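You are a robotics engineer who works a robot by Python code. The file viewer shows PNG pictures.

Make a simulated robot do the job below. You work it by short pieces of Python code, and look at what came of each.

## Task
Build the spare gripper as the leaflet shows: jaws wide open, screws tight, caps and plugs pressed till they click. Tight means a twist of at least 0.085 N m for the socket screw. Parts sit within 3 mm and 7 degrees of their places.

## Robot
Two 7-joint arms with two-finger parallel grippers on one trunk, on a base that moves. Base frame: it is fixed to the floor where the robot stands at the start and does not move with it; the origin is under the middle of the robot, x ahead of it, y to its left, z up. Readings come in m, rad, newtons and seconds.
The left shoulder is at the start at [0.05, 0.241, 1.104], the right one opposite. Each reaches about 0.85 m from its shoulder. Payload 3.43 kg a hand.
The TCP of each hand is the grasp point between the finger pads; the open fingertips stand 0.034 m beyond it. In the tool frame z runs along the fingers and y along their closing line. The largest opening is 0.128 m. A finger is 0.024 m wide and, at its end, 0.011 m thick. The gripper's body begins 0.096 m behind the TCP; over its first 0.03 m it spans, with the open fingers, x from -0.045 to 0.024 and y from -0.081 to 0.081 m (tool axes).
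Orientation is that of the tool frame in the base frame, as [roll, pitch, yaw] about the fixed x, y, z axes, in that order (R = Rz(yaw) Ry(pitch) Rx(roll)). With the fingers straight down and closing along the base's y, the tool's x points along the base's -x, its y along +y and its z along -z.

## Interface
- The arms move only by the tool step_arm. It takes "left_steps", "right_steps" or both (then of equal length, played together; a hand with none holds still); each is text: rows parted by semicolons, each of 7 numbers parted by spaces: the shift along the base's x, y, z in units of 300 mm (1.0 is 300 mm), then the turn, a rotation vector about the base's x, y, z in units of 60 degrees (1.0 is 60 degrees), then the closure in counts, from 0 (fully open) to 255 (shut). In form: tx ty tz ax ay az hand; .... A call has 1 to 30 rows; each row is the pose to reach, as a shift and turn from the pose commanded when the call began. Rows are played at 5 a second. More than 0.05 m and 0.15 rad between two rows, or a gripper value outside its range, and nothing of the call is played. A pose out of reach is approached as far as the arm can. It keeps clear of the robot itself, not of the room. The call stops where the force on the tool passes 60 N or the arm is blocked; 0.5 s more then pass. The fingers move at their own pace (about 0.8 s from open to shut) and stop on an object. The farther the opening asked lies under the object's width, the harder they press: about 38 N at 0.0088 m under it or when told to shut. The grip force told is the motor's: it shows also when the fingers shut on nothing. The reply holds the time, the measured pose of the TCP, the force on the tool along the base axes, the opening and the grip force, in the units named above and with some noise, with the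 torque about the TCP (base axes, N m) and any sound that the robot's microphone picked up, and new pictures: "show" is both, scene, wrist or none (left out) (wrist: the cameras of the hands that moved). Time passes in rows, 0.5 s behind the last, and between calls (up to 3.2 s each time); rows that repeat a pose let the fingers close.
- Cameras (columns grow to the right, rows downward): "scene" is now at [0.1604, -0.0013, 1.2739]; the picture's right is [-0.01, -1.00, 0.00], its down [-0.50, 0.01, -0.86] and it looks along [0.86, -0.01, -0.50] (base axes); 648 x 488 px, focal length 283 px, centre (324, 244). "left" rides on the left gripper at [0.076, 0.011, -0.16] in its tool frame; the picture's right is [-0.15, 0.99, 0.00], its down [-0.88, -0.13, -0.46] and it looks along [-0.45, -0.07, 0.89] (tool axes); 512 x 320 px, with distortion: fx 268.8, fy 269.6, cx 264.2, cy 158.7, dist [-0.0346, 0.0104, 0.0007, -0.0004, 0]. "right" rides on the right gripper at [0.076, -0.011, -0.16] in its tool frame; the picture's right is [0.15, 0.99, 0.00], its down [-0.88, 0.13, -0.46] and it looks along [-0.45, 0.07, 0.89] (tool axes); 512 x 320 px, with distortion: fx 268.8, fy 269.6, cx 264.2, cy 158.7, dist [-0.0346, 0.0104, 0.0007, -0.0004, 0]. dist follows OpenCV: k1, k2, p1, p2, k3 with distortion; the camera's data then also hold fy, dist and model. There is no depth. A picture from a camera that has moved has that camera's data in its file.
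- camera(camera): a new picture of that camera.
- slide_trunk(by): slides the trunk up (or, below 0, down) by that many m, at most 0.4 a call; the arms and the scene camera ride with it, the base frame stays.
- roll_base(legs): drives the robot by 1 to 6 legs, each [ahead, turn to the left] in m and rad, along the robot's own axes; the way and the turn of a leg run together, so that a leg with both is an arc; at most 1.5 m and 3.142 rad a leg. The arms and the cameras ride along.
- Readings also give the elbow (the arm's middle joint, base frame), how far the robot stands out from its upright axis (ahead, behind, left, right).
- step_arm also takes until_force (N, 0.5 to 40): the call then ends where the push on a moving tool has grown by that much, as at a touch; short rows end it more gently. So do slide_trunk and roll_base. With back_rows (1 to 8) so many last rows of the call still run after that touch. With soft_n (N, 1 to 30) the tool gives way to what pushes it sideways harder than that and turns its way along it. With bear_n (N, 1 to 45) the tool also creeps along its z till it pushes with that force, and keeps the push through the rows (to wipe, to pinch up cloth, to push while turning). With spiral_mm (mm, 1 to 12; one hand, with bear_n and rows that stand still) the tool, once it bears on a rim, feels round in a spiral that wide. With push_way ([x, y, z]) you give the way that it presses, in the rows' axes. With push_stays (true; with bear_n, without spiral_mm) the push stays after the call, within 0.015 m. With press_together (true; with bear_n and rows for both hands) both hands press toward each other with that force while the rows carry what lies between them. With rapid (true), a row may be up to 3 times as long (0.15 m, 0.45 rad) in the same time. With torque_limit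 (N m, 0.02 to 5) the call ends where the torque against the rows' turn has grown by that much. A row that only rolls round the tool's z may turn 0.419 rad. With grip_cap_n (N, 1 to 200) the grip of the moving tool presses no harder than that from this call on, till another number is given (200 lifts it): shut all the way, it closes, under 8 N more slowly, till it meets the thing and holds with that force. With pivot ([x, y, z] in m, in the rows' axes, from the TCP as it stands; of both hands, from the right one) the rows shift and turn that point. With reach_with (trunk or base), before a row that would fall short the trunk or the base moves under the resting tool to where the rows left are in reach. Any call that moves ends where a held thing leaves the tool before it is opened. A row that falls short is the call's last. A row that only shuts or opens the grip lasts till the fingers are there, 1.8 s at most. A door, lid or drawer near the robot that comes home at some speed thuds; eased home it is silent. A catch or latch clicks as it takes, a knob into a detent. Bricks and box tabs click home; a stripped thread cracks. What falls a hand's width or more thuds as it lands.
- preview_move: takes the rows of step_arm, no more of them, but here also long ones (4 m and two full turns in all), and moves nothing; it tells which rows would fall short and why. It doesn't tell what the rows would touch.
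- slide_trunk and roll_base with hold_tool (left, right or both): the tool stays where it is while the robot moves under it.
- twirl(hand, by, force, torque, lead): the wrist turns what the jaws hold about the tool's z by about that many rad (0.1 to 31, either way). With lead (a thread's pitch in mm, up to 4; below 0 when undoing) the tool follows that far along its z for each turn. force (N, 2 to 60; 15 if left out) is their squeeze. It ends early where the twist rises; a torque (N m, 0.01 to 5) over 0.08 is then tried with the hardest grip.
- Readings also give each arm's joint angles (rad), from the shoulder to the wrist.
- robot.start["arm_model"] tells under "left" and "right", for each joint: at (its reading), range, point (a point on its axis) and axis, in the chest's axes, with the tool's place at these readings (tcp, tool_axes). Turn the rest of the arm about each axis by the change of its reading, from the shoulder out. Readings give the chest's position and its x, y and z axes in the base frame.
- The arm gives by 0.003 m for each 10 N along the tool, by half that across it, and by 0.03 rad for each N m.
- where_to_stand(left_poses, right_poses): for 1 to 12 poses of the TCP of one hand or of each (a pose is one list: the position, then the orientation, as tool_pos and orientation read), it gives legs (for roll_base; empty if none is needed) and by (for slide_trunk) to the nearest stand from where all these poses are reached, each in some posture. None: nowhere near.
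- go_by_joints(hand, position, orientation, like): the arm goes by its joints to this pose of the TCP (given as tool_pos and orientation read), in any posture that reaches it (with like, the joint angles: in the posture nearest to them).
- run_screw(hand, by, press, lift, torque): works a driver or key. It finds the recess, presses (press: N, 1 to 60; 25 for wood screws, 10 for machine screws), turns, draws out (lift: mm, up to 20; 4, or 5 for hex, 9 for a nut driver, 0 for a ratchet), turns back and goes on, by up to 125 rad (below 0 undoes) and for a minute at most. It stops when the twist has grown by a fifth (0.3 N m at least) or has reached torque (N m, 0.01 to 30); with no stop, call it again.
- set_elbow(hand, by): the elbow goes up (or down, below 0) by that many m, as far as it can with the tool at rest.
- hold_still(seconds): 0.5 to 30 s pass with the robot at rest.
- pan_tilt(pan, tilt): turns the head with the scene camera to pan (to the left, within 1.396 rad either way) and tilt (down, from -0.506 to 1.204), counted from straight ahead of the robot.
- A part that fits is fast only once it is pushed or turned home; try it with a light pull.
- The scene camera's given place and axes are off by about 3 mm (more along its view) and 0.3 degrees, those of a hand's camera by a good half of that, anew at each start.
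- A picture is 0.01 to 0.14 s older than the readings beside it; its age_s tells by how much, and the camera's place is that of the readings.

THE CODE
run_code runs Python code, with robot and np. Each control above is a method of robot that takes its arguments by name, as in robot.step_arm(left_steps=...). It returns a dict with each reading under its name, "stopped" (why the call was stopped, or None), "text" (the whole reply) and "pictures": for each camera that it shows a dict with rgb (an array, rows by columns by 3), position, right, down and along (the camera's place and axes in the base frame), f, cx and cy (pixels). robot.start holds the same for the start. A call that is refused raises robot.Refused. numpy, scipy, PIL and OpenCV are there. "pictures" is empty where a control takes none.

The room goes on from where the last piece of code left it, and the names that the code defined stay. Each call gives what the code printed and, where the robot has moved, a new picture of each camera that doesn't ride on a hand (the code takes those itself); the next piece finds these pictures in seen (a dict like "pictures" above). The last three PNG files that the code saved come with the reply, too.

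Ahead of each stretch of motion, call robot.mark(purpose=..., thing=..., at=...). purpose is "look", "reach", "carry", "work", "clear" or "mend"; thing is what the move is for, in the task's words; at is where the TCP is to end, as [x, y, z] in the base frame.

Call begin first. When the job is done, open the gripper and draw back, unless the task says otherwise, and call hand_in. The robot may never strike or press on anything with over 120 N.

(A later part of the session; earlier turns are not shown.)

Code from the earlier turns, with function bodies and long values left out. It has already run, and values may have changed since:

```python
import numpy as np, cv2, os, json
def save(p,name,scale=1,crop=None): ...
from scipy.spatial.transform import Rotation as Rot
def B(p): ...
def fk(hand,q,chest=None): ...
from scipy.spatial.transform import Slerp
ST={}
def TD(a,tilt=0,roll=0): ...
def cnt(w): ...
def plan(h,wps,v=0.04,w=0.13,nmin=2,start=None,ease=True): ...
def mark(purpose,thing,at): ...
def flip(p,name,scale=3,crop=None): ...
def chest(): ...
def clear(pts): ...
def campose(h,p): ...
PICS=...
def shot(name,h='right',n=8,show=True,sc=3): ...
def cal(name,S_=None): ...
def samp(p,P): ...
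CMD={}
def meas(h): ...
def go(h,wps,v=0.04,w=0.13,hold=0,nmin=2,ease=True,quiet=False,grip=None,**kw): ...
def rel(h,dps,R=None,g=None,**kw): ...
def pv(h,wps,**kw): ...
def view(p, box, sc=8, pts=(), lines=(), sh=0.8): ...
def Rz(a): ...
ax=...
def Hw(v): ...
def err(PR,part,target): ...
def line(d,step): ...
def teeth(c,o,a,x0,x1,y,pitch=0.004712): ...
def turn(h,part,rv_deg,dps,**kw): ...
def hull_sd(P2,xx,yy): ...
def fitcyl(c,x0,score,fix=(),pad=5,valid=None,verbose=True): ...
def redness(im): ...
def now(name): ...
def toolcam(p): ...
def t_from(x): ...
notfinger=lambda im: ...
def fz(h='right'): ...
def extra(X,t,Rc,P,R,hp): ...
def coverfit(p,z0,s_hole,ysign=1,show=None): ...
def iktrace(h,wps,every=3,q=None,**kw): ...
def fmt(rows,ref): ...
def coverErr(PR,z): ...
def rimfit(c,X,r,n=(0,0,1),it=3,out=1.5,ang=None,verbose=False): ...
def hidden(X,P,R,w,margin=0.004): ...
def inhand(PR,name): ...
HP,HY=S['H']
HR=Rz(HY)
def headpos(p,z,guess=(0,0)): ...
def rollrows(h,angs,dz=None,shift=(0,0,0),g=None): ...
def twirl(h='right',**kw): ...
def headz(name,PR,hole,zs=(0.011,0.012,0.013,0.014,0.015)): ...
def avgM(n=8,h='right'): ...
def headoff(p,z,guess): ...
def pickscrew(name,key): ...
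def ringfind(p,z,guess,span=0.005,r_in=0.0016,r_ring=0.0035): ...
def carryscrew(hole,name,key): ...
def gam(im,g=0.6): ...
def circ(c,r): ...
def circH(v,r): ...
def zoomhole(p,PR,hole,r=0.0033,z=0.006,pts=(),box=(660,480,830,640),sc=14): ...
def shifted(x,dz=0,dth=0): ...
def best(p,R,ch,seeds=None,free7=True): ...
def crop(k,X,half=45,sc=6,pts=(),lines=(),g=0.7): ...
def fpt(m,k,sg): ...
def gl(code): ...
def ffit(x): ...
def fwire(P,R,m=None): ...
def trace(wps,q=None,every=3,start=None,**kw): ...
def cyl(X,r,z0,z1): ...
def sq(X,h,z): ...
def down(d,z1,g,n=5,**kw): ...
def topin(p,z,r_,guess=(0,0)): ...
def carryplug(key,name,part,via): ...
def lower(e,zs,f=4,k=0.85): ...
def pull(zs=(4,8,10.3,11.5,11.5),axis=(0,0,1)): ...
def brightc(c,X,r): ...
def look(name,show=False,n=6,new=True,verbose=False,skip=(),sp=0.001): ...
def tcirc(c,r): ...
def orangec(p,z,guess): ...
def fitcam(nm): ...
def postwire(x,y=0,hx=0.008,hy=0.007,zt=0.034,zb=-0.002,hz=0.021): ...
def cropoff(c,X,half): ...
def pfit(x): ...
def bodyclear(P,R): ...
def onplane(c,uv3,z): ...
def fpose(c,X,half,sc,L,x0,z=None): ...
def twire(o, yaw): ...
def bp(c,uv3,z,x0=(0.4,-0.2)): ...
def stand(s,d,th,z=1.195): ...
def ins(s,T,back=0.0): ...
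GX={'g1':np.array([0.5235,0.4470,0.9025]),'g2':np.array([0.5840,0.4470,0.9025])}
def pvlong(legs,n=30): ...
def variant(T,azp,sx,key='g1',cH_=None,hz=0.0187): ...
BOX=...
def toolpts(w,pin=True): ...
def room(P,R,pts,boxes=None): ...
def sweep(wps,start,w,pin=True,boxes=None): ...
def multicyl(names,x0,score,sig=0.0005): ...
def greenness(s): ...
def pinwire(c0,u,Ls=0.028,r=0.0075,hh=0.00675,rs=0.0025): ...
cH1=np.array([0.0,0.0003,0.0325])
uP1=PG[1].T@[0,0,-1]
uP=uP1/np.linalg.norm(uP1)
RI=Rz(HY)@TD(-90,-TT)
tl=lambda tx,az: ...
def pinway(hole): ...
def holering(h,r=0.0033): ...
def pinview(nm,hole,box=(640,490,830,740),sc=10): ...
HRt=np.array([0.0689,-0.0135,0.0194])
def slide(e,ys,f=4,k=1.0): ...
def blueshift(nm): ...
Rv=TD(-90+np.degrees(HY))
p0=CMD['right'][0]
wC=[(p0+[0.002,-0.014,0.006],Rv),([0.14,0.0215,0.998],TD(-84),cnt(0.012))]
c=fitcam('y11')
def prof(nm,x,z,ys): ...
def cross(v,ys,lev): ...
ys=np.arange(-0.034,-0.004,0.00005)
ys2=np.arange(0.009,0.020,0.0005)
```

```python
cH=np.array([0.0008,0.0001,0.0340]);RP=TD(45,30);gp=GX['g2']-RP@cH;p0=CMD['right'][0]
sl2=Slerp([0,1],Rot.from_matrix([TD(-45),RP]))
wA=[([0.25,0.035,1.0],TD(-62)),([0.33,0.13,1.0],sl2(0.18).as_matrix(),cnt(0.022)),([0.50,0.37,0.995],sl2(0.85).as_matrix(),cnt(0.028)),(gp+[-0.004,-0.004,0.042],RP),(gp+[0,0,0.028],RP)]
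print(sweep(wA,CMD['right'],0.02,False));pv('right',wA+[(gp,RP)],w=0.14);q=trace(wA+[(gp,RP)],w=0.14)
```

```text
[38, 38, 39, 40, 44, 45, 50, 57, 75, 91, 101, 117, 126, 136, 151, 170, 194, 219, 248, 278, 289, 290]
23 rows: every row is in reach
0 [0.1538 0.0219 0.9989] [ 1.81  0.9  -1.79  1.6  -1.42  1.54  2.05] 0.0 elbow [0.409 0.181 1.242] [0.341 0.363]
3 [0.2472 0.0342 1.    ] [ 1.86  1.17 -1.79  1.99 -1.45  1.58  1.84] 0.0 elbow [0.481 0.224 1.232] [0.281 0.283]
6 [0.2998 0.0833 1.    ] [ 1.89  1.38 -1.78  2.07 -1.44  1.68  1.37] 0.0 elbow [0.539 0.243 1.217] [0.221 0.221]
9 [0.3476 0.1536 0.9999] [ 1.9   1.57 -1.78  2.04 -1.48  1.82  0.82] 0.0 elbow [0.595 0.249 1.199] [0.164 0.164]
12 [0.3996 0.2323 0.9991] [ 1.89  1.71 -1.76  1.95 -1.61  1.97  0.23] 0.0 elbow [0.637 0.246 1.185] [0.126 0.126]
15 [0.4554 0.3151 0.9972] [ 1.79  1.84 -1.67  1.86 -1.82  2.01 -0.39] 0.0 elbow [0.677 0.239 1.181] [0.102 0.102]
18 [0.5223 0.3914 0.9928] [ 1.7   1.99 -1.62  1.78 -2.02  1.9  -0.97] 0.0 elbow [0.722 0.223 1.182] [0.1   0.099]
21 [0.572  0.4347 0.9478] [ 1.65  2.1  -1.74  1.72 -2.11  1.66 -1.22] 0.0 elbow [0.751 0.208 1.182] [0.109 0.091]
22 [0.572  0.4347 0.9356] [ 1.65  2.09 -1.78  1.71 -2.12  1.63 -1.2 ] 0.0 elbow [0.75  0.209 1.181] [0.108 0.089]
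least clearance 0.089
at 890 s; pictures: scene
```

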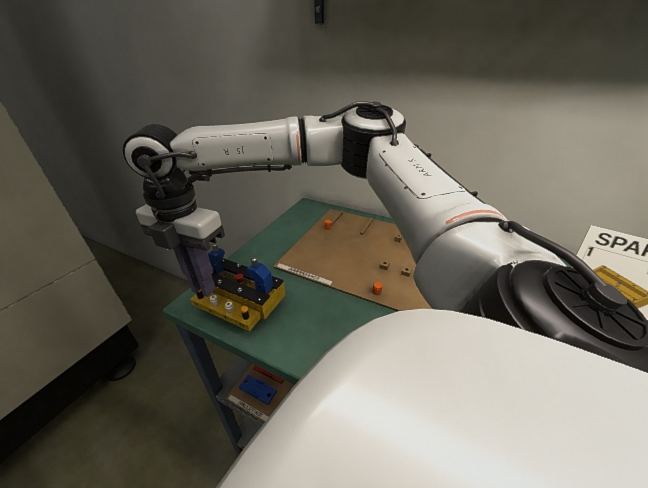

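```python
wA=[([0.25,0.035,1.0],TD(-62)),([0.34,0.14,1.0],TD(-25),cnt(0.022)),([0.50,0.365,0.995],TD(32,19),cnt(0.028)),(gp+[-0.004,-0.004,0.042],RP),(gp+[0,0,0.028],RP)]
q=trace(wA+[(gp,RP)],w=0.14,every=4)
mark('reach','green pin for the right finger',gp)
r=go('right',wA,w=0.14,hold=1);print('elbow',B(ST['right_elbow']),clear(fk('right',ST['right_joint angles'],chest())[2]))
p=shot('y12',show=False);c,P,R=now('y12');X=GX['g2']
x,L=fitcyl(c,(X[0],X[1],0.8990,0.0074,0.0135),greenness,fix=(2,4));x_,_=fitcyl(cal('y1'),(0.5235,0.4463,0.8990,0.0074,0.0135),greenness,fix=(2,4))
save(np.hstack([crop(c,[X[0],X[1],0.897],half=32,sc=12,lines=l) for l in ((),cyl(x[:2],0.0074,0.899,0.9125))]),'z.png')
```

```text
0 [0.1538 0.0219 0.9989] [ 1.81  0.9  -1.79  1.6  -1.42  1.54  2.05] 0.0 elbow [0.409 0.181 1.242] [0.341 0.363]
4 [0.2692 0.0443 1.    ] [ 1.87  1.25 -1.78  2.06 -1.45  1.59  1.72] 0.0 elbow [0.503 0.233 1.227] [0.258 0.259]
8 [0.3325 0.13   1.    ] [ 1.91  1.6  -1.76  2.13 -1.5   1.7   0.97] 0.0 elbow [0.606 0.249 1.196] [0.153 0.153]
12 [0.402  0.2291 0.9992] [ 1.9   1.81 -1.72  2.   -1.59  1.9   0.16] 0.0 elbow [0.665 0.241 1.176] [0.105 0.105]
16 [0.4771 0.3374 0.9962] [ 1.82  1.94 -1.65  1.8  -1.82  1.96 -0.68] 0.0 elbow [0.704 0.229 1.172] [0.093 0.093]
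20 [0.5695 0.4322 0.9751] [ 1.67  2.1  -1.66  1.73 -2.12  1.75 -1.25] 0.0 elbow [0.752 0.208 1.181] [0.108 0.094]
22 [0.572  0.4347 0.9356] [ 1.67  2.09 -1.79  1.71 -2.13  1.64 -1.2 ] 0.0 elbow [0.75  0.208 1.178] [0.106 0.087]
least clearance 0.087
right t 894.9 p [0.572  0.4367 0.9623] az 44.83 z [ 0.355  0.349 -0.867] F [-0.9 -0.1 -0.2] M [-0.01 -0.01  0.02] w 0.0273 g 0.1 q [ 1.3   2.08 -1.54  1.7  -1.96  1.55 -1.17]
elbow [0.745  0.2103 1.2299] [0.14  0.119]
y12 cam-derived [0.5718 0.4363 0.9623] az 44.83 [ 0.3553  0.349  -0.8672]
cyl [0.5836 0.447  0.899  0.0068 0.0135] rms 0.086
cyl [0.5234 0.4462 0.899  0.0069 0.0135] rms 0.082
at 895 s; pictures: scene, z.png
```

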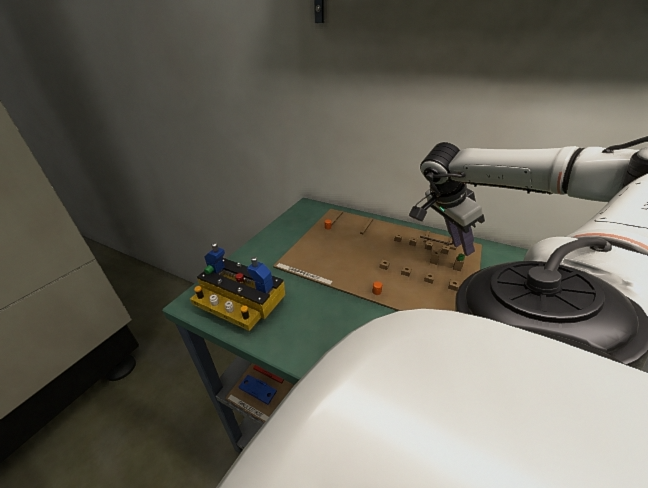

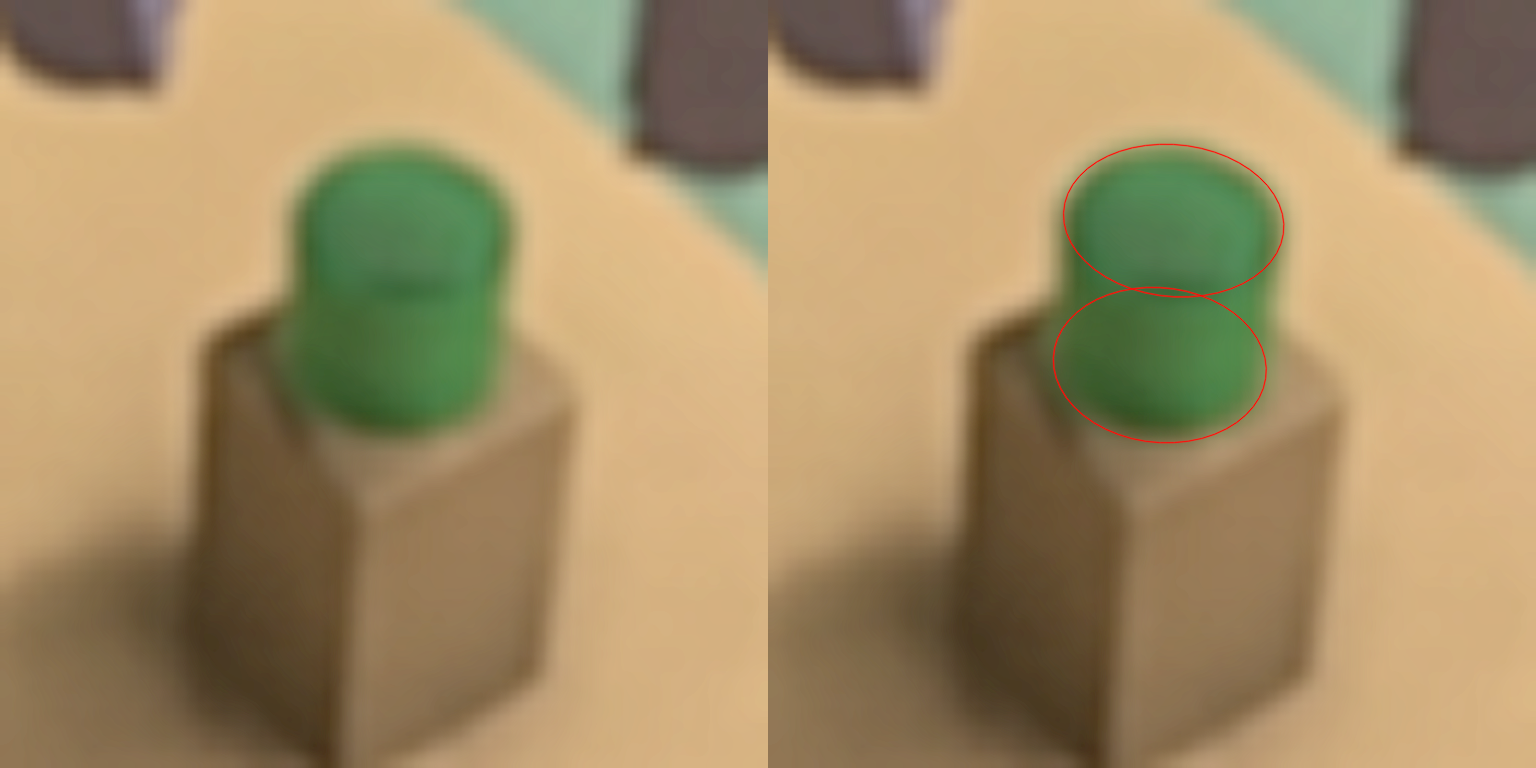

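```python
GX['g2']=np.array([0.5836,0.4469,0.9058]);gp=GX['g2']-RP@cH;d=gp-CMD['right'][0];print(d)
r=rel('right',[np.r_[d[:2]*min(1,2.2*t),d[2]*t] for t in (0.2,0.5,0.8,0.95,1)],R=RP,g=cnt(0.025))
p=shot('y13',show=False);c,P,R=now('y13');print('head in tool by position',R.T@(GX['g2']-P))
for nm,k in (('y2','g1'),('y13','g2')):
    P_,R_=campose('right',PICS[nm][0]);x,_=fitcyl(cal(nm),(GX[k][0],GX[k][1],0.8990,0.007,0.0135),greenness,fix=(2,4),verbose=False);print(nm,'head in tool by picture',R_.T@(np.r_[x[:2],0.90575]-P_))
save(np.hstack([gam(view(q_,(620,440,880,740),sc=9,lines=pinwire(cH,uP)),0.7) for q_ in (y2,p)]),'z.png')
```

```text
[ 0.0001  0.     -0.0276]
right t 896.2 p [0.5725 0.4362 0.9354] az 44.70 z [ 0.357  0.349 -0.866] F [-0.5  0.4  0. ] M [ 0.04  0.   -0.02] w 0.0256 g 0.1 q [ 1.29  2.06 -1.62  1.7  -1.96  1.47 -1.12]
y13 cam-derived [0.5728 0.4361 0.9359] az 44.67 [ 0.3584  0.3488 -0.866 ]
head in tool by position [ 0.0014 -0.0001  0.0333]
y2 head in tool by picture [-0.      0.0004  0.0323]
y13 head in tool by picture [0.     0.0008 0.0348]
at 896 s; pictures: scene, z.png
```

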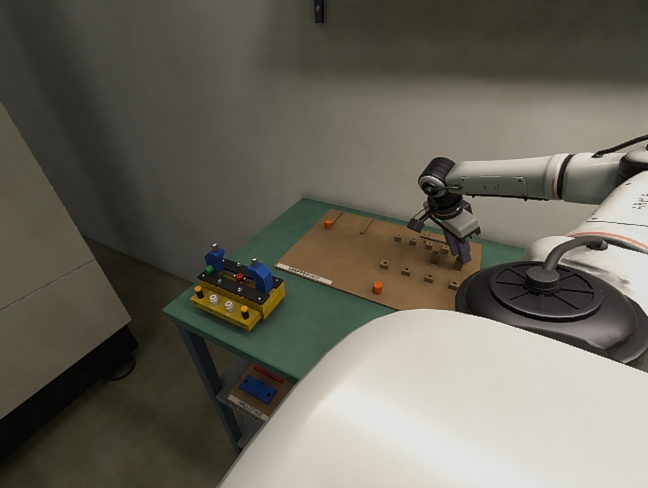

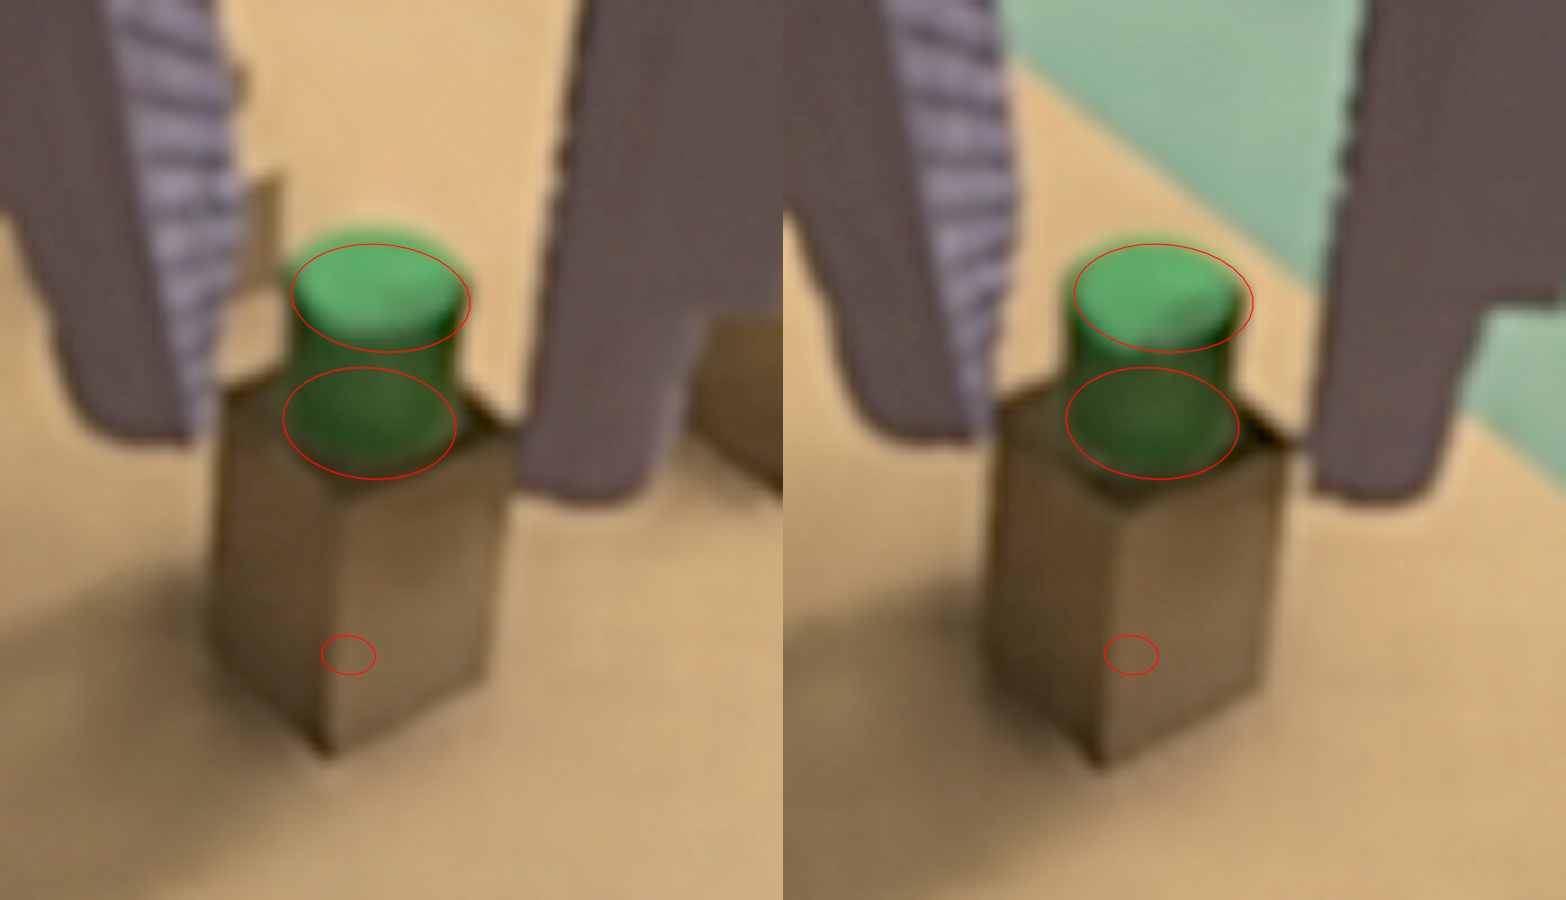

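```python
r=rel('right',[[0,0,0]],g=255);PG=meas('right');a=shot('y14',show=False)
mark('carry','green pin into the right finger and post',Hw([0.0689,-0.020,0.0194])-RI@cH)
r=rel('right',[[0,0,z] for z in (0.002,0.007,0.015,0.024,0.033,0.040,0.044)])
p=shot('y15',show=False);cP=np.array([0.0003,0.0004,0.0342]);uP=PG[1].T@[0,0,-1];uP[1]=0;uP/=np.linalg.norm(uP);print(uP)
save(np.hstack([gam(view(q_,(650,470,850,740),sc=8,lines=l),0.7) for q_,l in ((y4,pinwire(cH1,uP1,Ls=0.029)),(p,()),(p,pinwire(cP,uP,Ls=0.029)))]),'z.png')
```

```text
right t 897.0 p [0.5725 0.4362 0.9353] az 44.70 z [ 0.357  0.349 -0.866] F [-0.2 -0.8  0.3] M [ 0.    0.   -0.03] w 0.0141 g 37.6 q [ 1.29  2.06 -1.62  1.7  -1.96  1.47 -1.12]
   >> left_mean force: [0.0, -0.23, -0.06]
   >> right_mean force: [0.17, 0.29, -0.09]
y14 cam-derived [0.5727 0.4361 0.9359] az 44.67 [ 0.3584  0.3487 -0.866 ]
right t 898.9 p [0.5717 0.4352 0.9796] az 44.82 z [ 0.354  0.349 -0.868] F [ 1.4  0.8 -0.7] M [-0.01 -0.01  0.03] w 0.0141 g 37.6 q [ 1.29  2.1  -1.48  1.71 -1.94  1.59 -1.19]
y15 cam-derived [0.5712 0.435  0.9791] az 44.78 [ 0.3544  0.3484 -0.8677]
[0.4993 0.     0.8664]
at 899 s; pictures: scene, z.png
```

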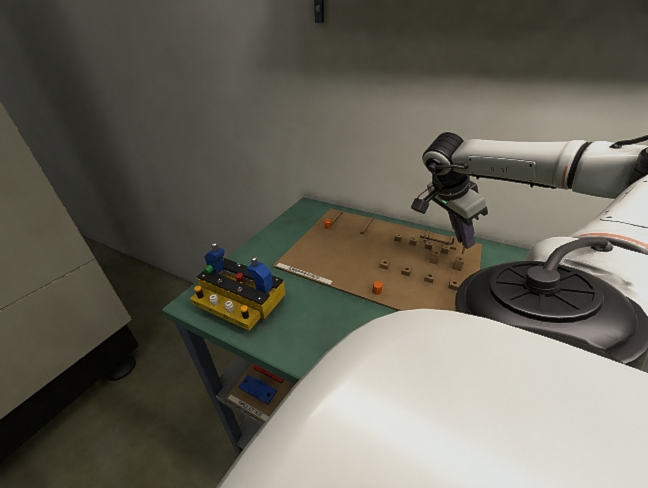

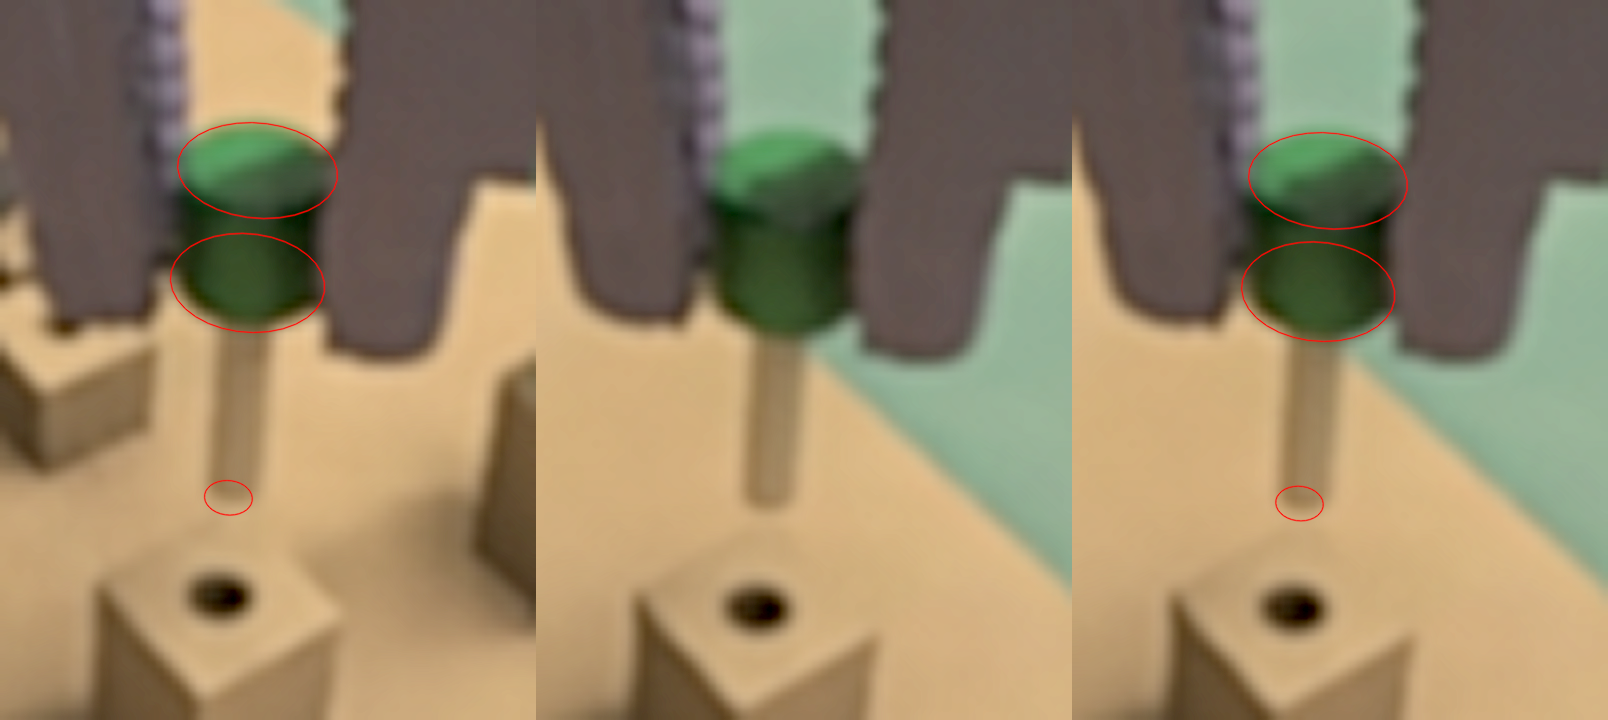

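```python
cH=cP;tipP=cP+uP*0.0347+[0,-0.0004,0];TT=90-np.degrees(np.arcsin(uP[0]));RI=Rz(HY)@TD(-90,-TT)
def pinway(hole):
    tg=Hw(hole+[0,-0.02,0.005])-RI@tipP;p1=CMD['right'][0];sl1=Slerp([0,1],Rot.from_matrix([CMD['right'][1],tl(18,-10)]))
    w=[(p1+[-0.04,-0.04,0.014],sl1(0.25).as_matrix()),([0.42,0.24,0.996],sl1(0.8).as_matrix()),([0.32,0.09,0.996],tl(17,-47)),([0.255,0.015,0.996],tl(TT-25,-78))]
    return w+[(tg+[0.004,-0.004,0.012],tl(TT-4,-89)),(tg,RI)],tg
wB,tg=pinway(HRt);sw=sweep(wB,CMD['right'],0.015);print(sw)
fin=[(Hw(HRt+[0,-0.005,0])-RI@tipP,RI),(Hw(HRt+[0,0.030,0])-RI@tipP,RI)];q=trace(wB+fin,w=0.14)
rows_=plan('right',wB,start=CMD['right'],w=0.13)[0];t_=robot.preview_move(right_steps=fmt(rows_[:28]+[(a_,b_,255) for a_,b_ in fin],CMD['right']))['text'];print(len(rows_),t_)
if 'every row' in t_ and min(sw[:-2])>=20 and len(rows_)<=28:
    r=go('right',wB,w=0.13,hold=1)
    PR=look('y16',show=True);e=err(PR,tipP,HRt);save(pinview('y16',HRt),'z.png')
    Y=rimfit(fitcam('y16'),Hw(HRt),0.0033,n=HR@[0,-1,0],verbose=True);print(None if Y is None else np.round(HR.T@(Y-HP)*1e3,2))
```

```text
[291, 280, 263, 241, 214, 188, 165, 147, 135, 127, 117, 103, 94, 88, 73, 62, 56, 48, 38, 31, 27, 26, 27, 26, 20, 12]
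0 [0.5663 0.4301 0.9824] [ 1.3   2.1  -1.47  1.73 -1.93  1.6  -1.14] 0.0 elbow [0.747 0.208 1.232] [0.142 0.125]
3 [0.5163 0.3764 0.9943] [ 1.38  2.07 -1.41  1.88 -1.85  1.7  -0.73] 0.0 elbow [0.743 0.212 1.222] [0.133 0.128]
6 [0.4548 0.2911 0.9958] [ 1.44  1.99 -1.39  2.11 -1.78  1.76 -0.15] 0.0 elbow [0.721 0.223 1.211] [0.12 0.12]
9 [0.4026 0.2142 0.996 ] [ 1.47  1.82 -1.38  2.26 -1.75  1.79  0.46] 0.0 elbow [0.673 0.24  1.203] [0.117 0.117]
12 [0.3605 0.1487 0.996 ] [ 1.48  1.59 -1.37  2.3  -1.71  1.85  1.08] 0.0 elbow [0.602 0.249 1.196] [0.157 0.157]
15 [0.3219 0.0924 0.996 ] [ 1.49  1.35 -1.37  2.28 -1.7   1.9   1.64] 0.0 elbow [0.528 0.241 1.19 ] [0.222 0.222]
18 [0.2839 0.0406 0.996 ] [ 1.6   1.01 -1.55  2.21 -1.76  2.01  2.2 ] 0.0 elbow [0.431 0.2   1.198] [0.313 0.325]
21 [0.2492 0.0134 0.9955] [ 1.77  0.71 -1.84  2.03 -1.73  2.01  2.59] 0.0 elbow [0.366 0.14  1.237] [0.362 0.415]
24 [0.2194 0.0082 0.9776] [ 1.81  0.39 -2.14  1.81 -1.73  2.01  2.83] 0.0 elbow [0.318 0.058 1.252] [0.372 0.494]
27 [0.2152 0.0622 0.9605] [ 1.8   0.47 -2.25  1.81 -1.85  1.96  2.8 ] 0.0 elbow [0.328 0.081 1.246] [0.372 0.474]
least clearance 0.114
28 every row is in reach
right t 905.1 p [0.2148 0.0127 0.9661] az -89.76 z [-0.005  0.866 -0.5  ] F [ 0.2  1.  -0.7] M [-0.01  0.    0.02] w 0.0141 g 38.0 q [ 1.81  0.32 -2.25  1.76 -1.72  1.96  2.87]
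y16 ['dfl', 'sfl', 'sfr'] corr mm [-0.42  0.18  0.16  0.03  0.37 -0.37] res [0.54 0.69 0.42] TCP in housing mm [ 67.89 -97.34  41.95] z [-0.0044  0.8659 -0.5002]
   to go mm [ 0.99 19.38 -5.66]
rim [0.2157 0.0967 0.9445] r 3.12 n 45 mad 0.06
[ 69.49 -13.5   20.17]
at 905 s; pictures: scene, y16.png, z.png
```

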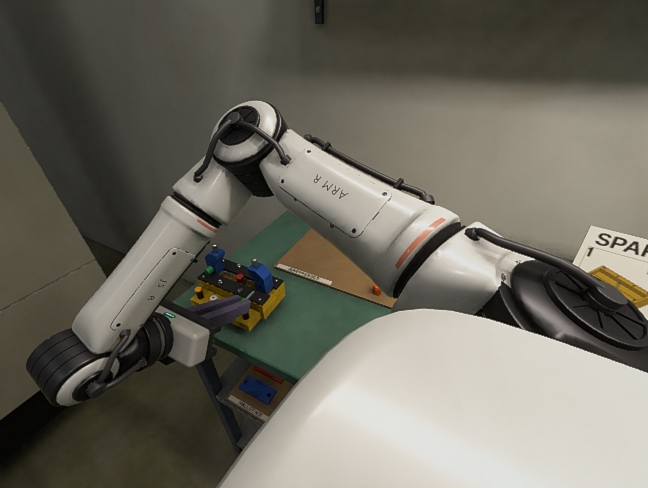

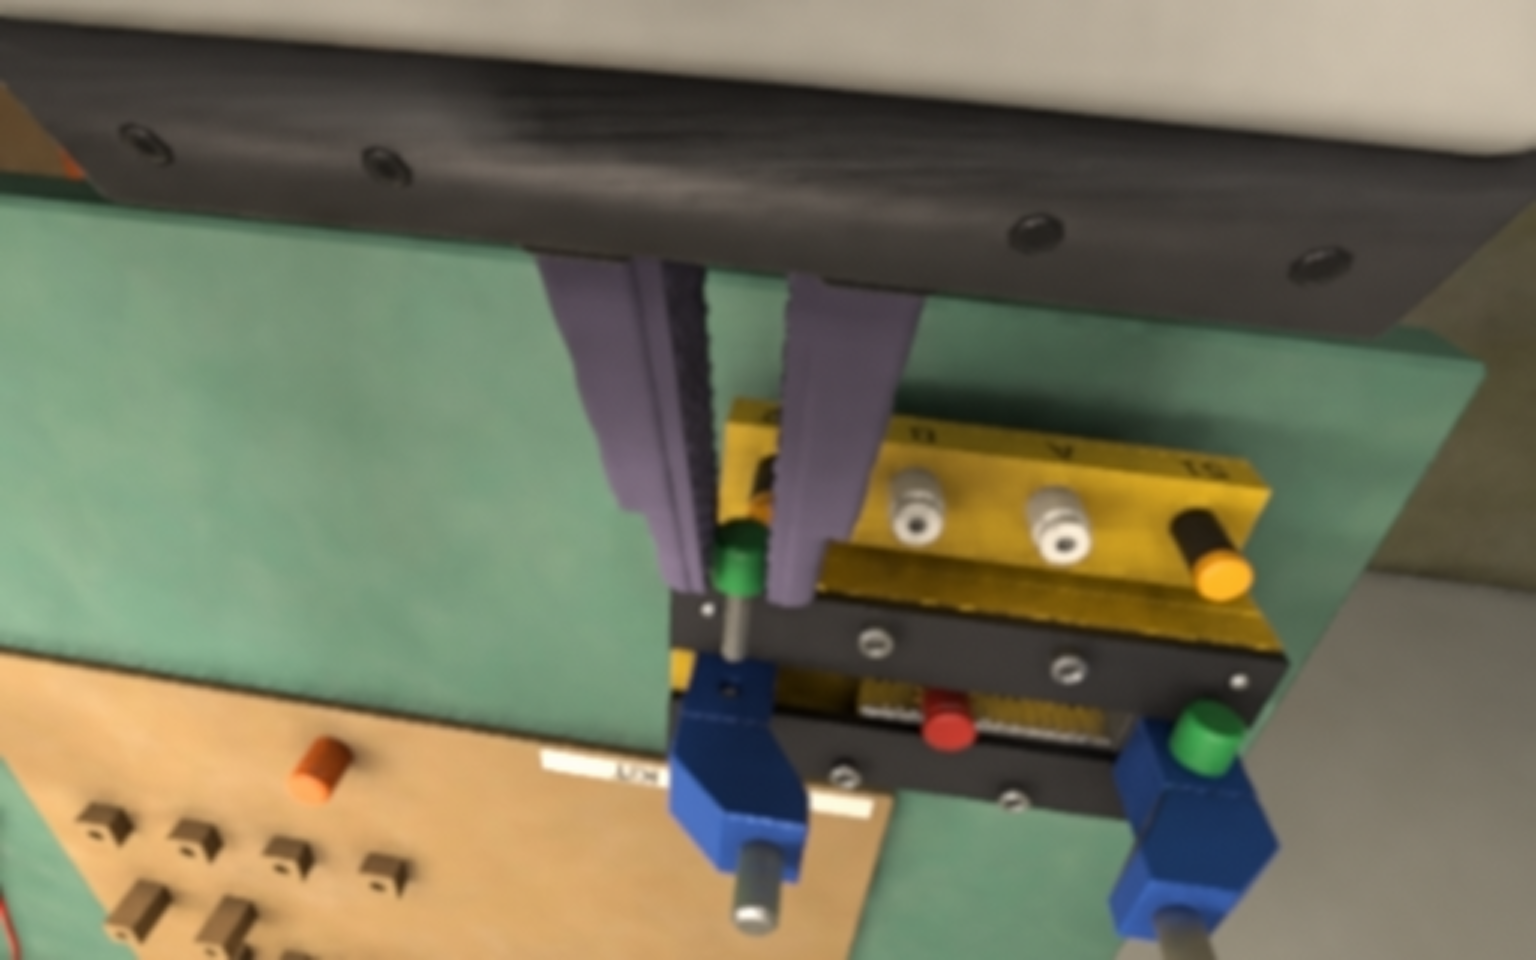

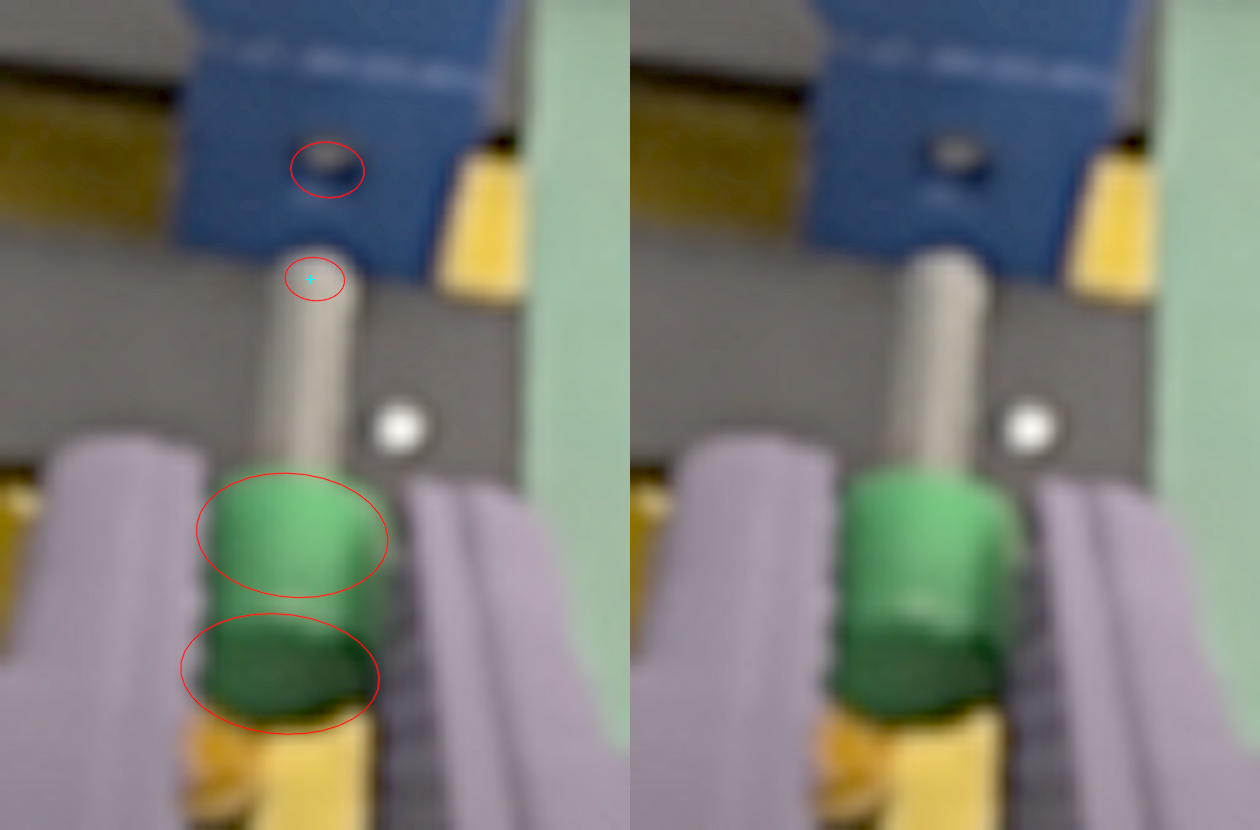

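```python
import inspect
print(tipP, HRt)
print(err(PR,tipP,HRt))
```

```text
[0.0176 0.     0.0643] [ 0.0689 -0.0135  0.0194]
   to go mm [ 0.99 19.38 -5.66]
[ 0.001   0.0194 -0.0057]
at 905 s; pictures: none, as the robot has not moved
```

```python
hole=np.array([0.0689,-0.0135,0.0199])
mark('carry','second green pin',PR[0]+err(PR,tipP,hole+[0,0.03,0]))
e=err(PR,tipP,hole+[0,-0.0035,0.0008])
r=rel('right',[e*k for k in ([.3,.15,.3],[.7,.45,.7],[1,.75,.95],[1,.93,1],[1,1,1])])
PR=look('y17');e=err(PR,tipP,hole)
save(pinview('y17',hole),'a.png')
```

```text
to go mm [ 0.88 49.38 -5.16]
   to go mm [ 1.   15.88 -4.36]
right t 906.4 p [0.2161 0.0296 0.9603] az -89.69 z [-0.006  0.865 -0.501] F [-0.1 -0.1 -0.6] M [0.04 0.   0.04] w 0.0141 g 38.1 q [ 1.82  0.36 -2.27  1.78 -1.75  1.94  2.86]
y17 ['dfl', 'sbr', 'sfl', 'sfr'] corr mm [-0.21 -0.16  0.26 -0.12  0.52 -0.39] res [0.54 0.52 0.37 0.24] TCP in housing mm [ 69.48 -80.8   36.24] z [-0.0062  0.8654 -0.5011]
   to go mm [-0.44  2.85  0.61]
at 906 s; pictures: scene, a.png
```

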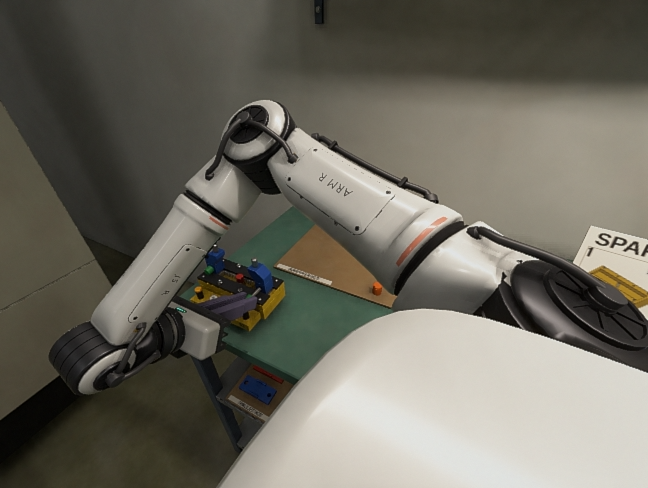

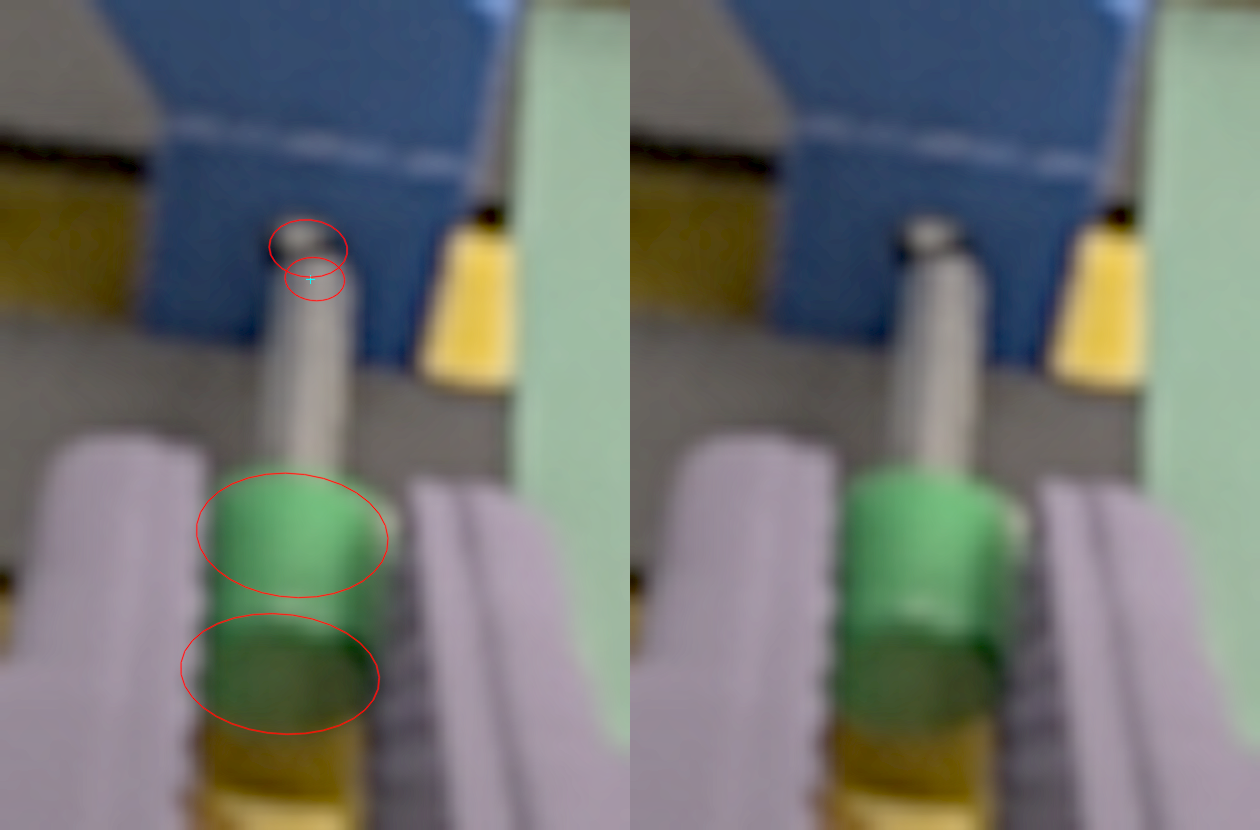

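```python
e=err(PR,tipP,hole+[-0.0004,0,-0.0001])
mark('carry','second green pin',PR[0]+e+[0,0.03,0])
r=slide(e,[0.5,1.5,3,4.5,6,8,10,12.5,15,18,21,24,27,29.5,31.5,33,34.5],f=4,k=0.8)
print(r['stopped'])
PR=look('y18');e=err(PR,tipP,hole)
save(pinview('y18',hole),'a.png')
```

```text
to go mm [-0.84  2.85  0.51]
right t 908.9 p [0.2151 0.0401 0.9606] az -89.70 z [-0.003  0.867 -0.499] F [ 0.2  0.6 -0.9] M [-0.08  0.    0.  ] w 0.0141 g 38.1 q [ 1.82  0.38 -2.28  1.79 -1.77  1.93  2.84]
   >> stopped in row 10 (right hand): the force on the tool changed by as much as was asked; the commanded pose now lies on the row's line, as far along as the tool got
stopped in row 10 (right hand): the force on the tool changed by as much as was asked; the commanded pose now lies on the row's line, as far along as the tool got
y18 ['dfl', 'sbr', 'sfl'] corr mm [-0.47  0.24  0.22 -0.17  0.48 -0.42] res [0.44 0.86 0.32] TCP in housing mm [ 68.27 -69.9   36.53] z [-0.0033  0.8666 -0.499 ]
   to go mm [ 0.7  -8.08  0.17]
at 909 s; pictures: scene, a.png
```

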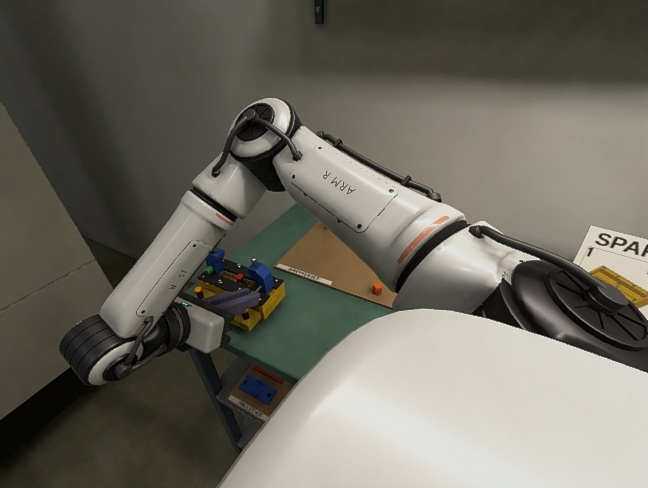

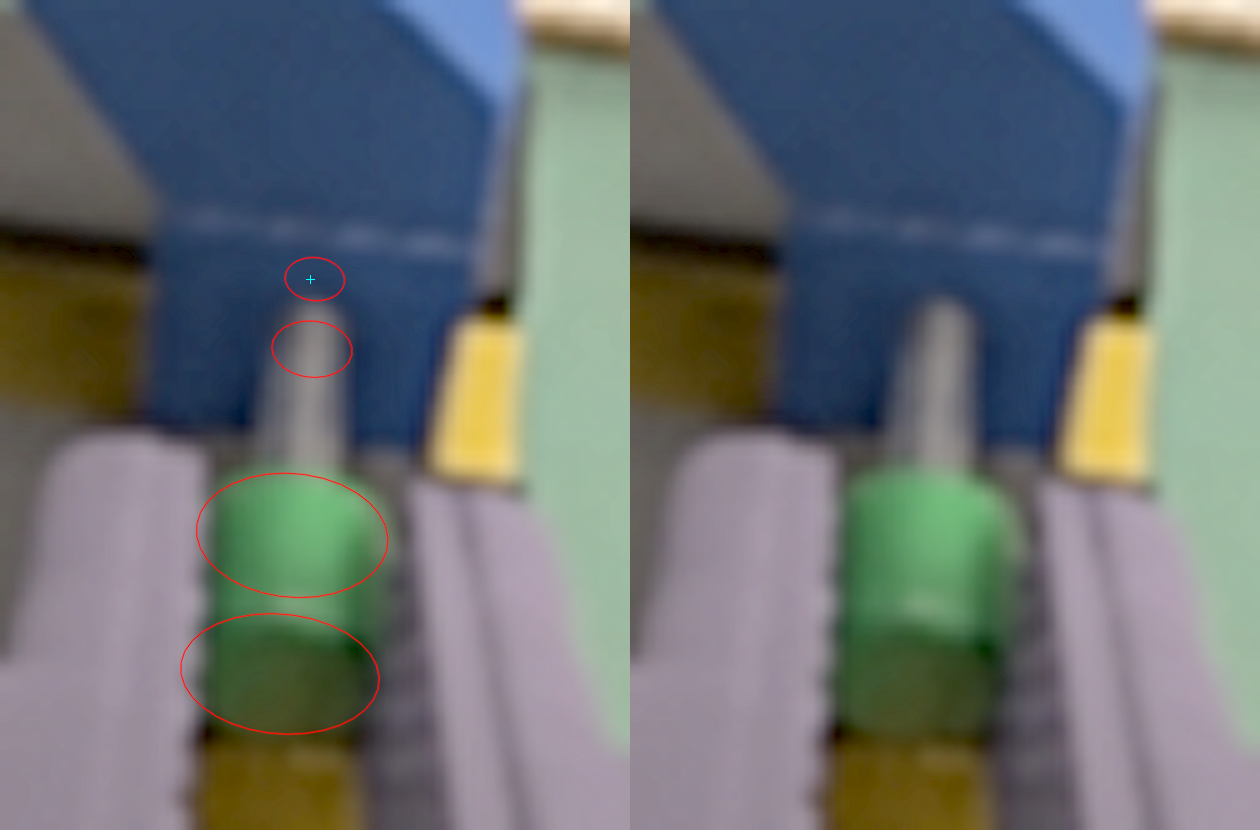

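```python
print(r['text'])
print(CMD['right'][0],meas('right')[0])
print(cP,uP,PR[1]@uP)
```

```text
t: 908.9
left_tool_pos: [0.3565, -0.2469, 1.2439]
left_orientation: [-3.139, -0.001, -0.78]
left_force: [-0.1, 1.0, 1.0]
left_torque: [0.02, -0.02, 0.0]
left_width: 0.1279
left_grip_force: 0.1
left_joint angles: [2.236, 0.742, -1.525, 1.655, 2.142, -1.993, 1.058]
left_elbow: [0.2993, -0.5132, 1.3478]
right_tool_pos: [0.6977, 0.1637, 0.9599]
right_orientation: [3.137, -1.048, 0.853]
right_force: [0.6, 0.3, -0.9]
right_torque: [-0.06, 0.06, 0.0]
right_width: 0.0141
right_grip_force: 38.1
right_joint angles: [1.822, 0.38, -2.285, 1.791, -1.766, 1.929, 2.841]
right_elbow: [0.7822, 0.1074, 1.2602]
right joints allow a turn about the tool's z of: [0.175, -5.76]
trunk travel left (down, up): [-0.368, 0.033]
robot x, y, heading: [0.7826, -0.3694, 2.356]
stands out: [0.499, 0.28, 0.499, 0.411]
chest position: [0.7795, -0.3726, 1.197]
chest axes: [[-0.7077, 0.7065, -0.0001], [-0.7065, -0.7077, 0.0001], [0.0, 0.0001, 1.0]]
head pan, tilt: [-1.049, 0.621]
stopped in row 10 (right hand): the force on the tool changed by as much as was asked; the commanded pose now lies on the row's line, as far along as the tool got
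[0.2151 0.0401 0.9606] [0.2151 0.0401 0.9606]
[0.0003 0.0004 0.0342] [0.4993 0.     0.8664] [-0.0047  1.      0.0003]
at 909 s; pictures: none, as the robot has not moved
```

```python
print([k for k in PICS])
print(BOX)
ims=[]
for nm in ['y16','y17','y18']:
    c=fitcam(nm)
    ims.append(crop(c,Hw(hole),half=30,sc=8,g=0.55))
save(np.hstack(ims),'a.png')
flip(PICS['y18'][0],'b.png',3)
```

```text
['r1', 'b1', 'b2', 'h1', 'h2', 'h3', 'h7', 'h8', 'h9', 'p1', 'p2', 'p3', 'p4', 'p5', 'q1', 'q2', 'q3', 'q4', 'q5', 'k1', 'k2', 'k3', 'k4', 'k5', 'k6', 'k7', 'k8', 'k9', 'k10', 'k11', 'k12', 'k13', 'k14', 'k15', 'c1', 'c2', 'c3', 'c4', 'c5', 'c6', 'c7', 'c8', 'v1', 'v2', 'v3', 'v4', 'v5', 'v6', 'v7', 'v8', 'v9', 'v10', 'v11', 'n1', 'n2', 'n3', 'n4', 'n5', 'n6', 'n7', 'n8', 'n9', 'n10', 'n11', 'n12', 'n13', 'n14', 'q0', 'q2b', 'q3b', 'q4b', 'q5b', 'q6b', 's1', 's2', 's3', 's4', 's5', 's6', 's7', 's8', 's9', 's10', 's11', 's12', 's13', 's14', 's15', 's16', 's17', 's18', 's19', 's20', 'ra', 'rb', 't1', 't2', 't3', 't4', 't5', 't6', 't7', 't8', 't9', 't10', 't11', 't12', 't13', 't14', 't15', 't16', 't17', 't18', 't19', 't20', 't21', 't22', 't23', 't24', 't25', 't26', 't27', 'u1', 'u2', 'u3', 'u4', 'u5', 'u6', 'u7', 'u8', 'u9', 'u10', 'u11', 'y1', 'y2', 'y3', 'y4', 'y5', 'y6', 'y7', 'y8', 'y9', 'y10', 'y11', 'y12', 'y13', 'y14', 'y15', 'y16', 'y17', 'y18']
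[([-0.09, -0.04, -0.063], [0.09, 0.04, 0.007]), ([-0.08, -0.085, -0.04], [0.08, -0.04, -0.024]), ([-0.07, -0.07, -0.024], [0.07, -0.056, 0.003]), ([0.042, -0.013, 0.006], [0.082, 0.013, 0.083]), ([-0.083, -0.013, 0.006], [-0.042, 0.013, 0.083])]
at 909 s; pictures: a.png, b.png
```

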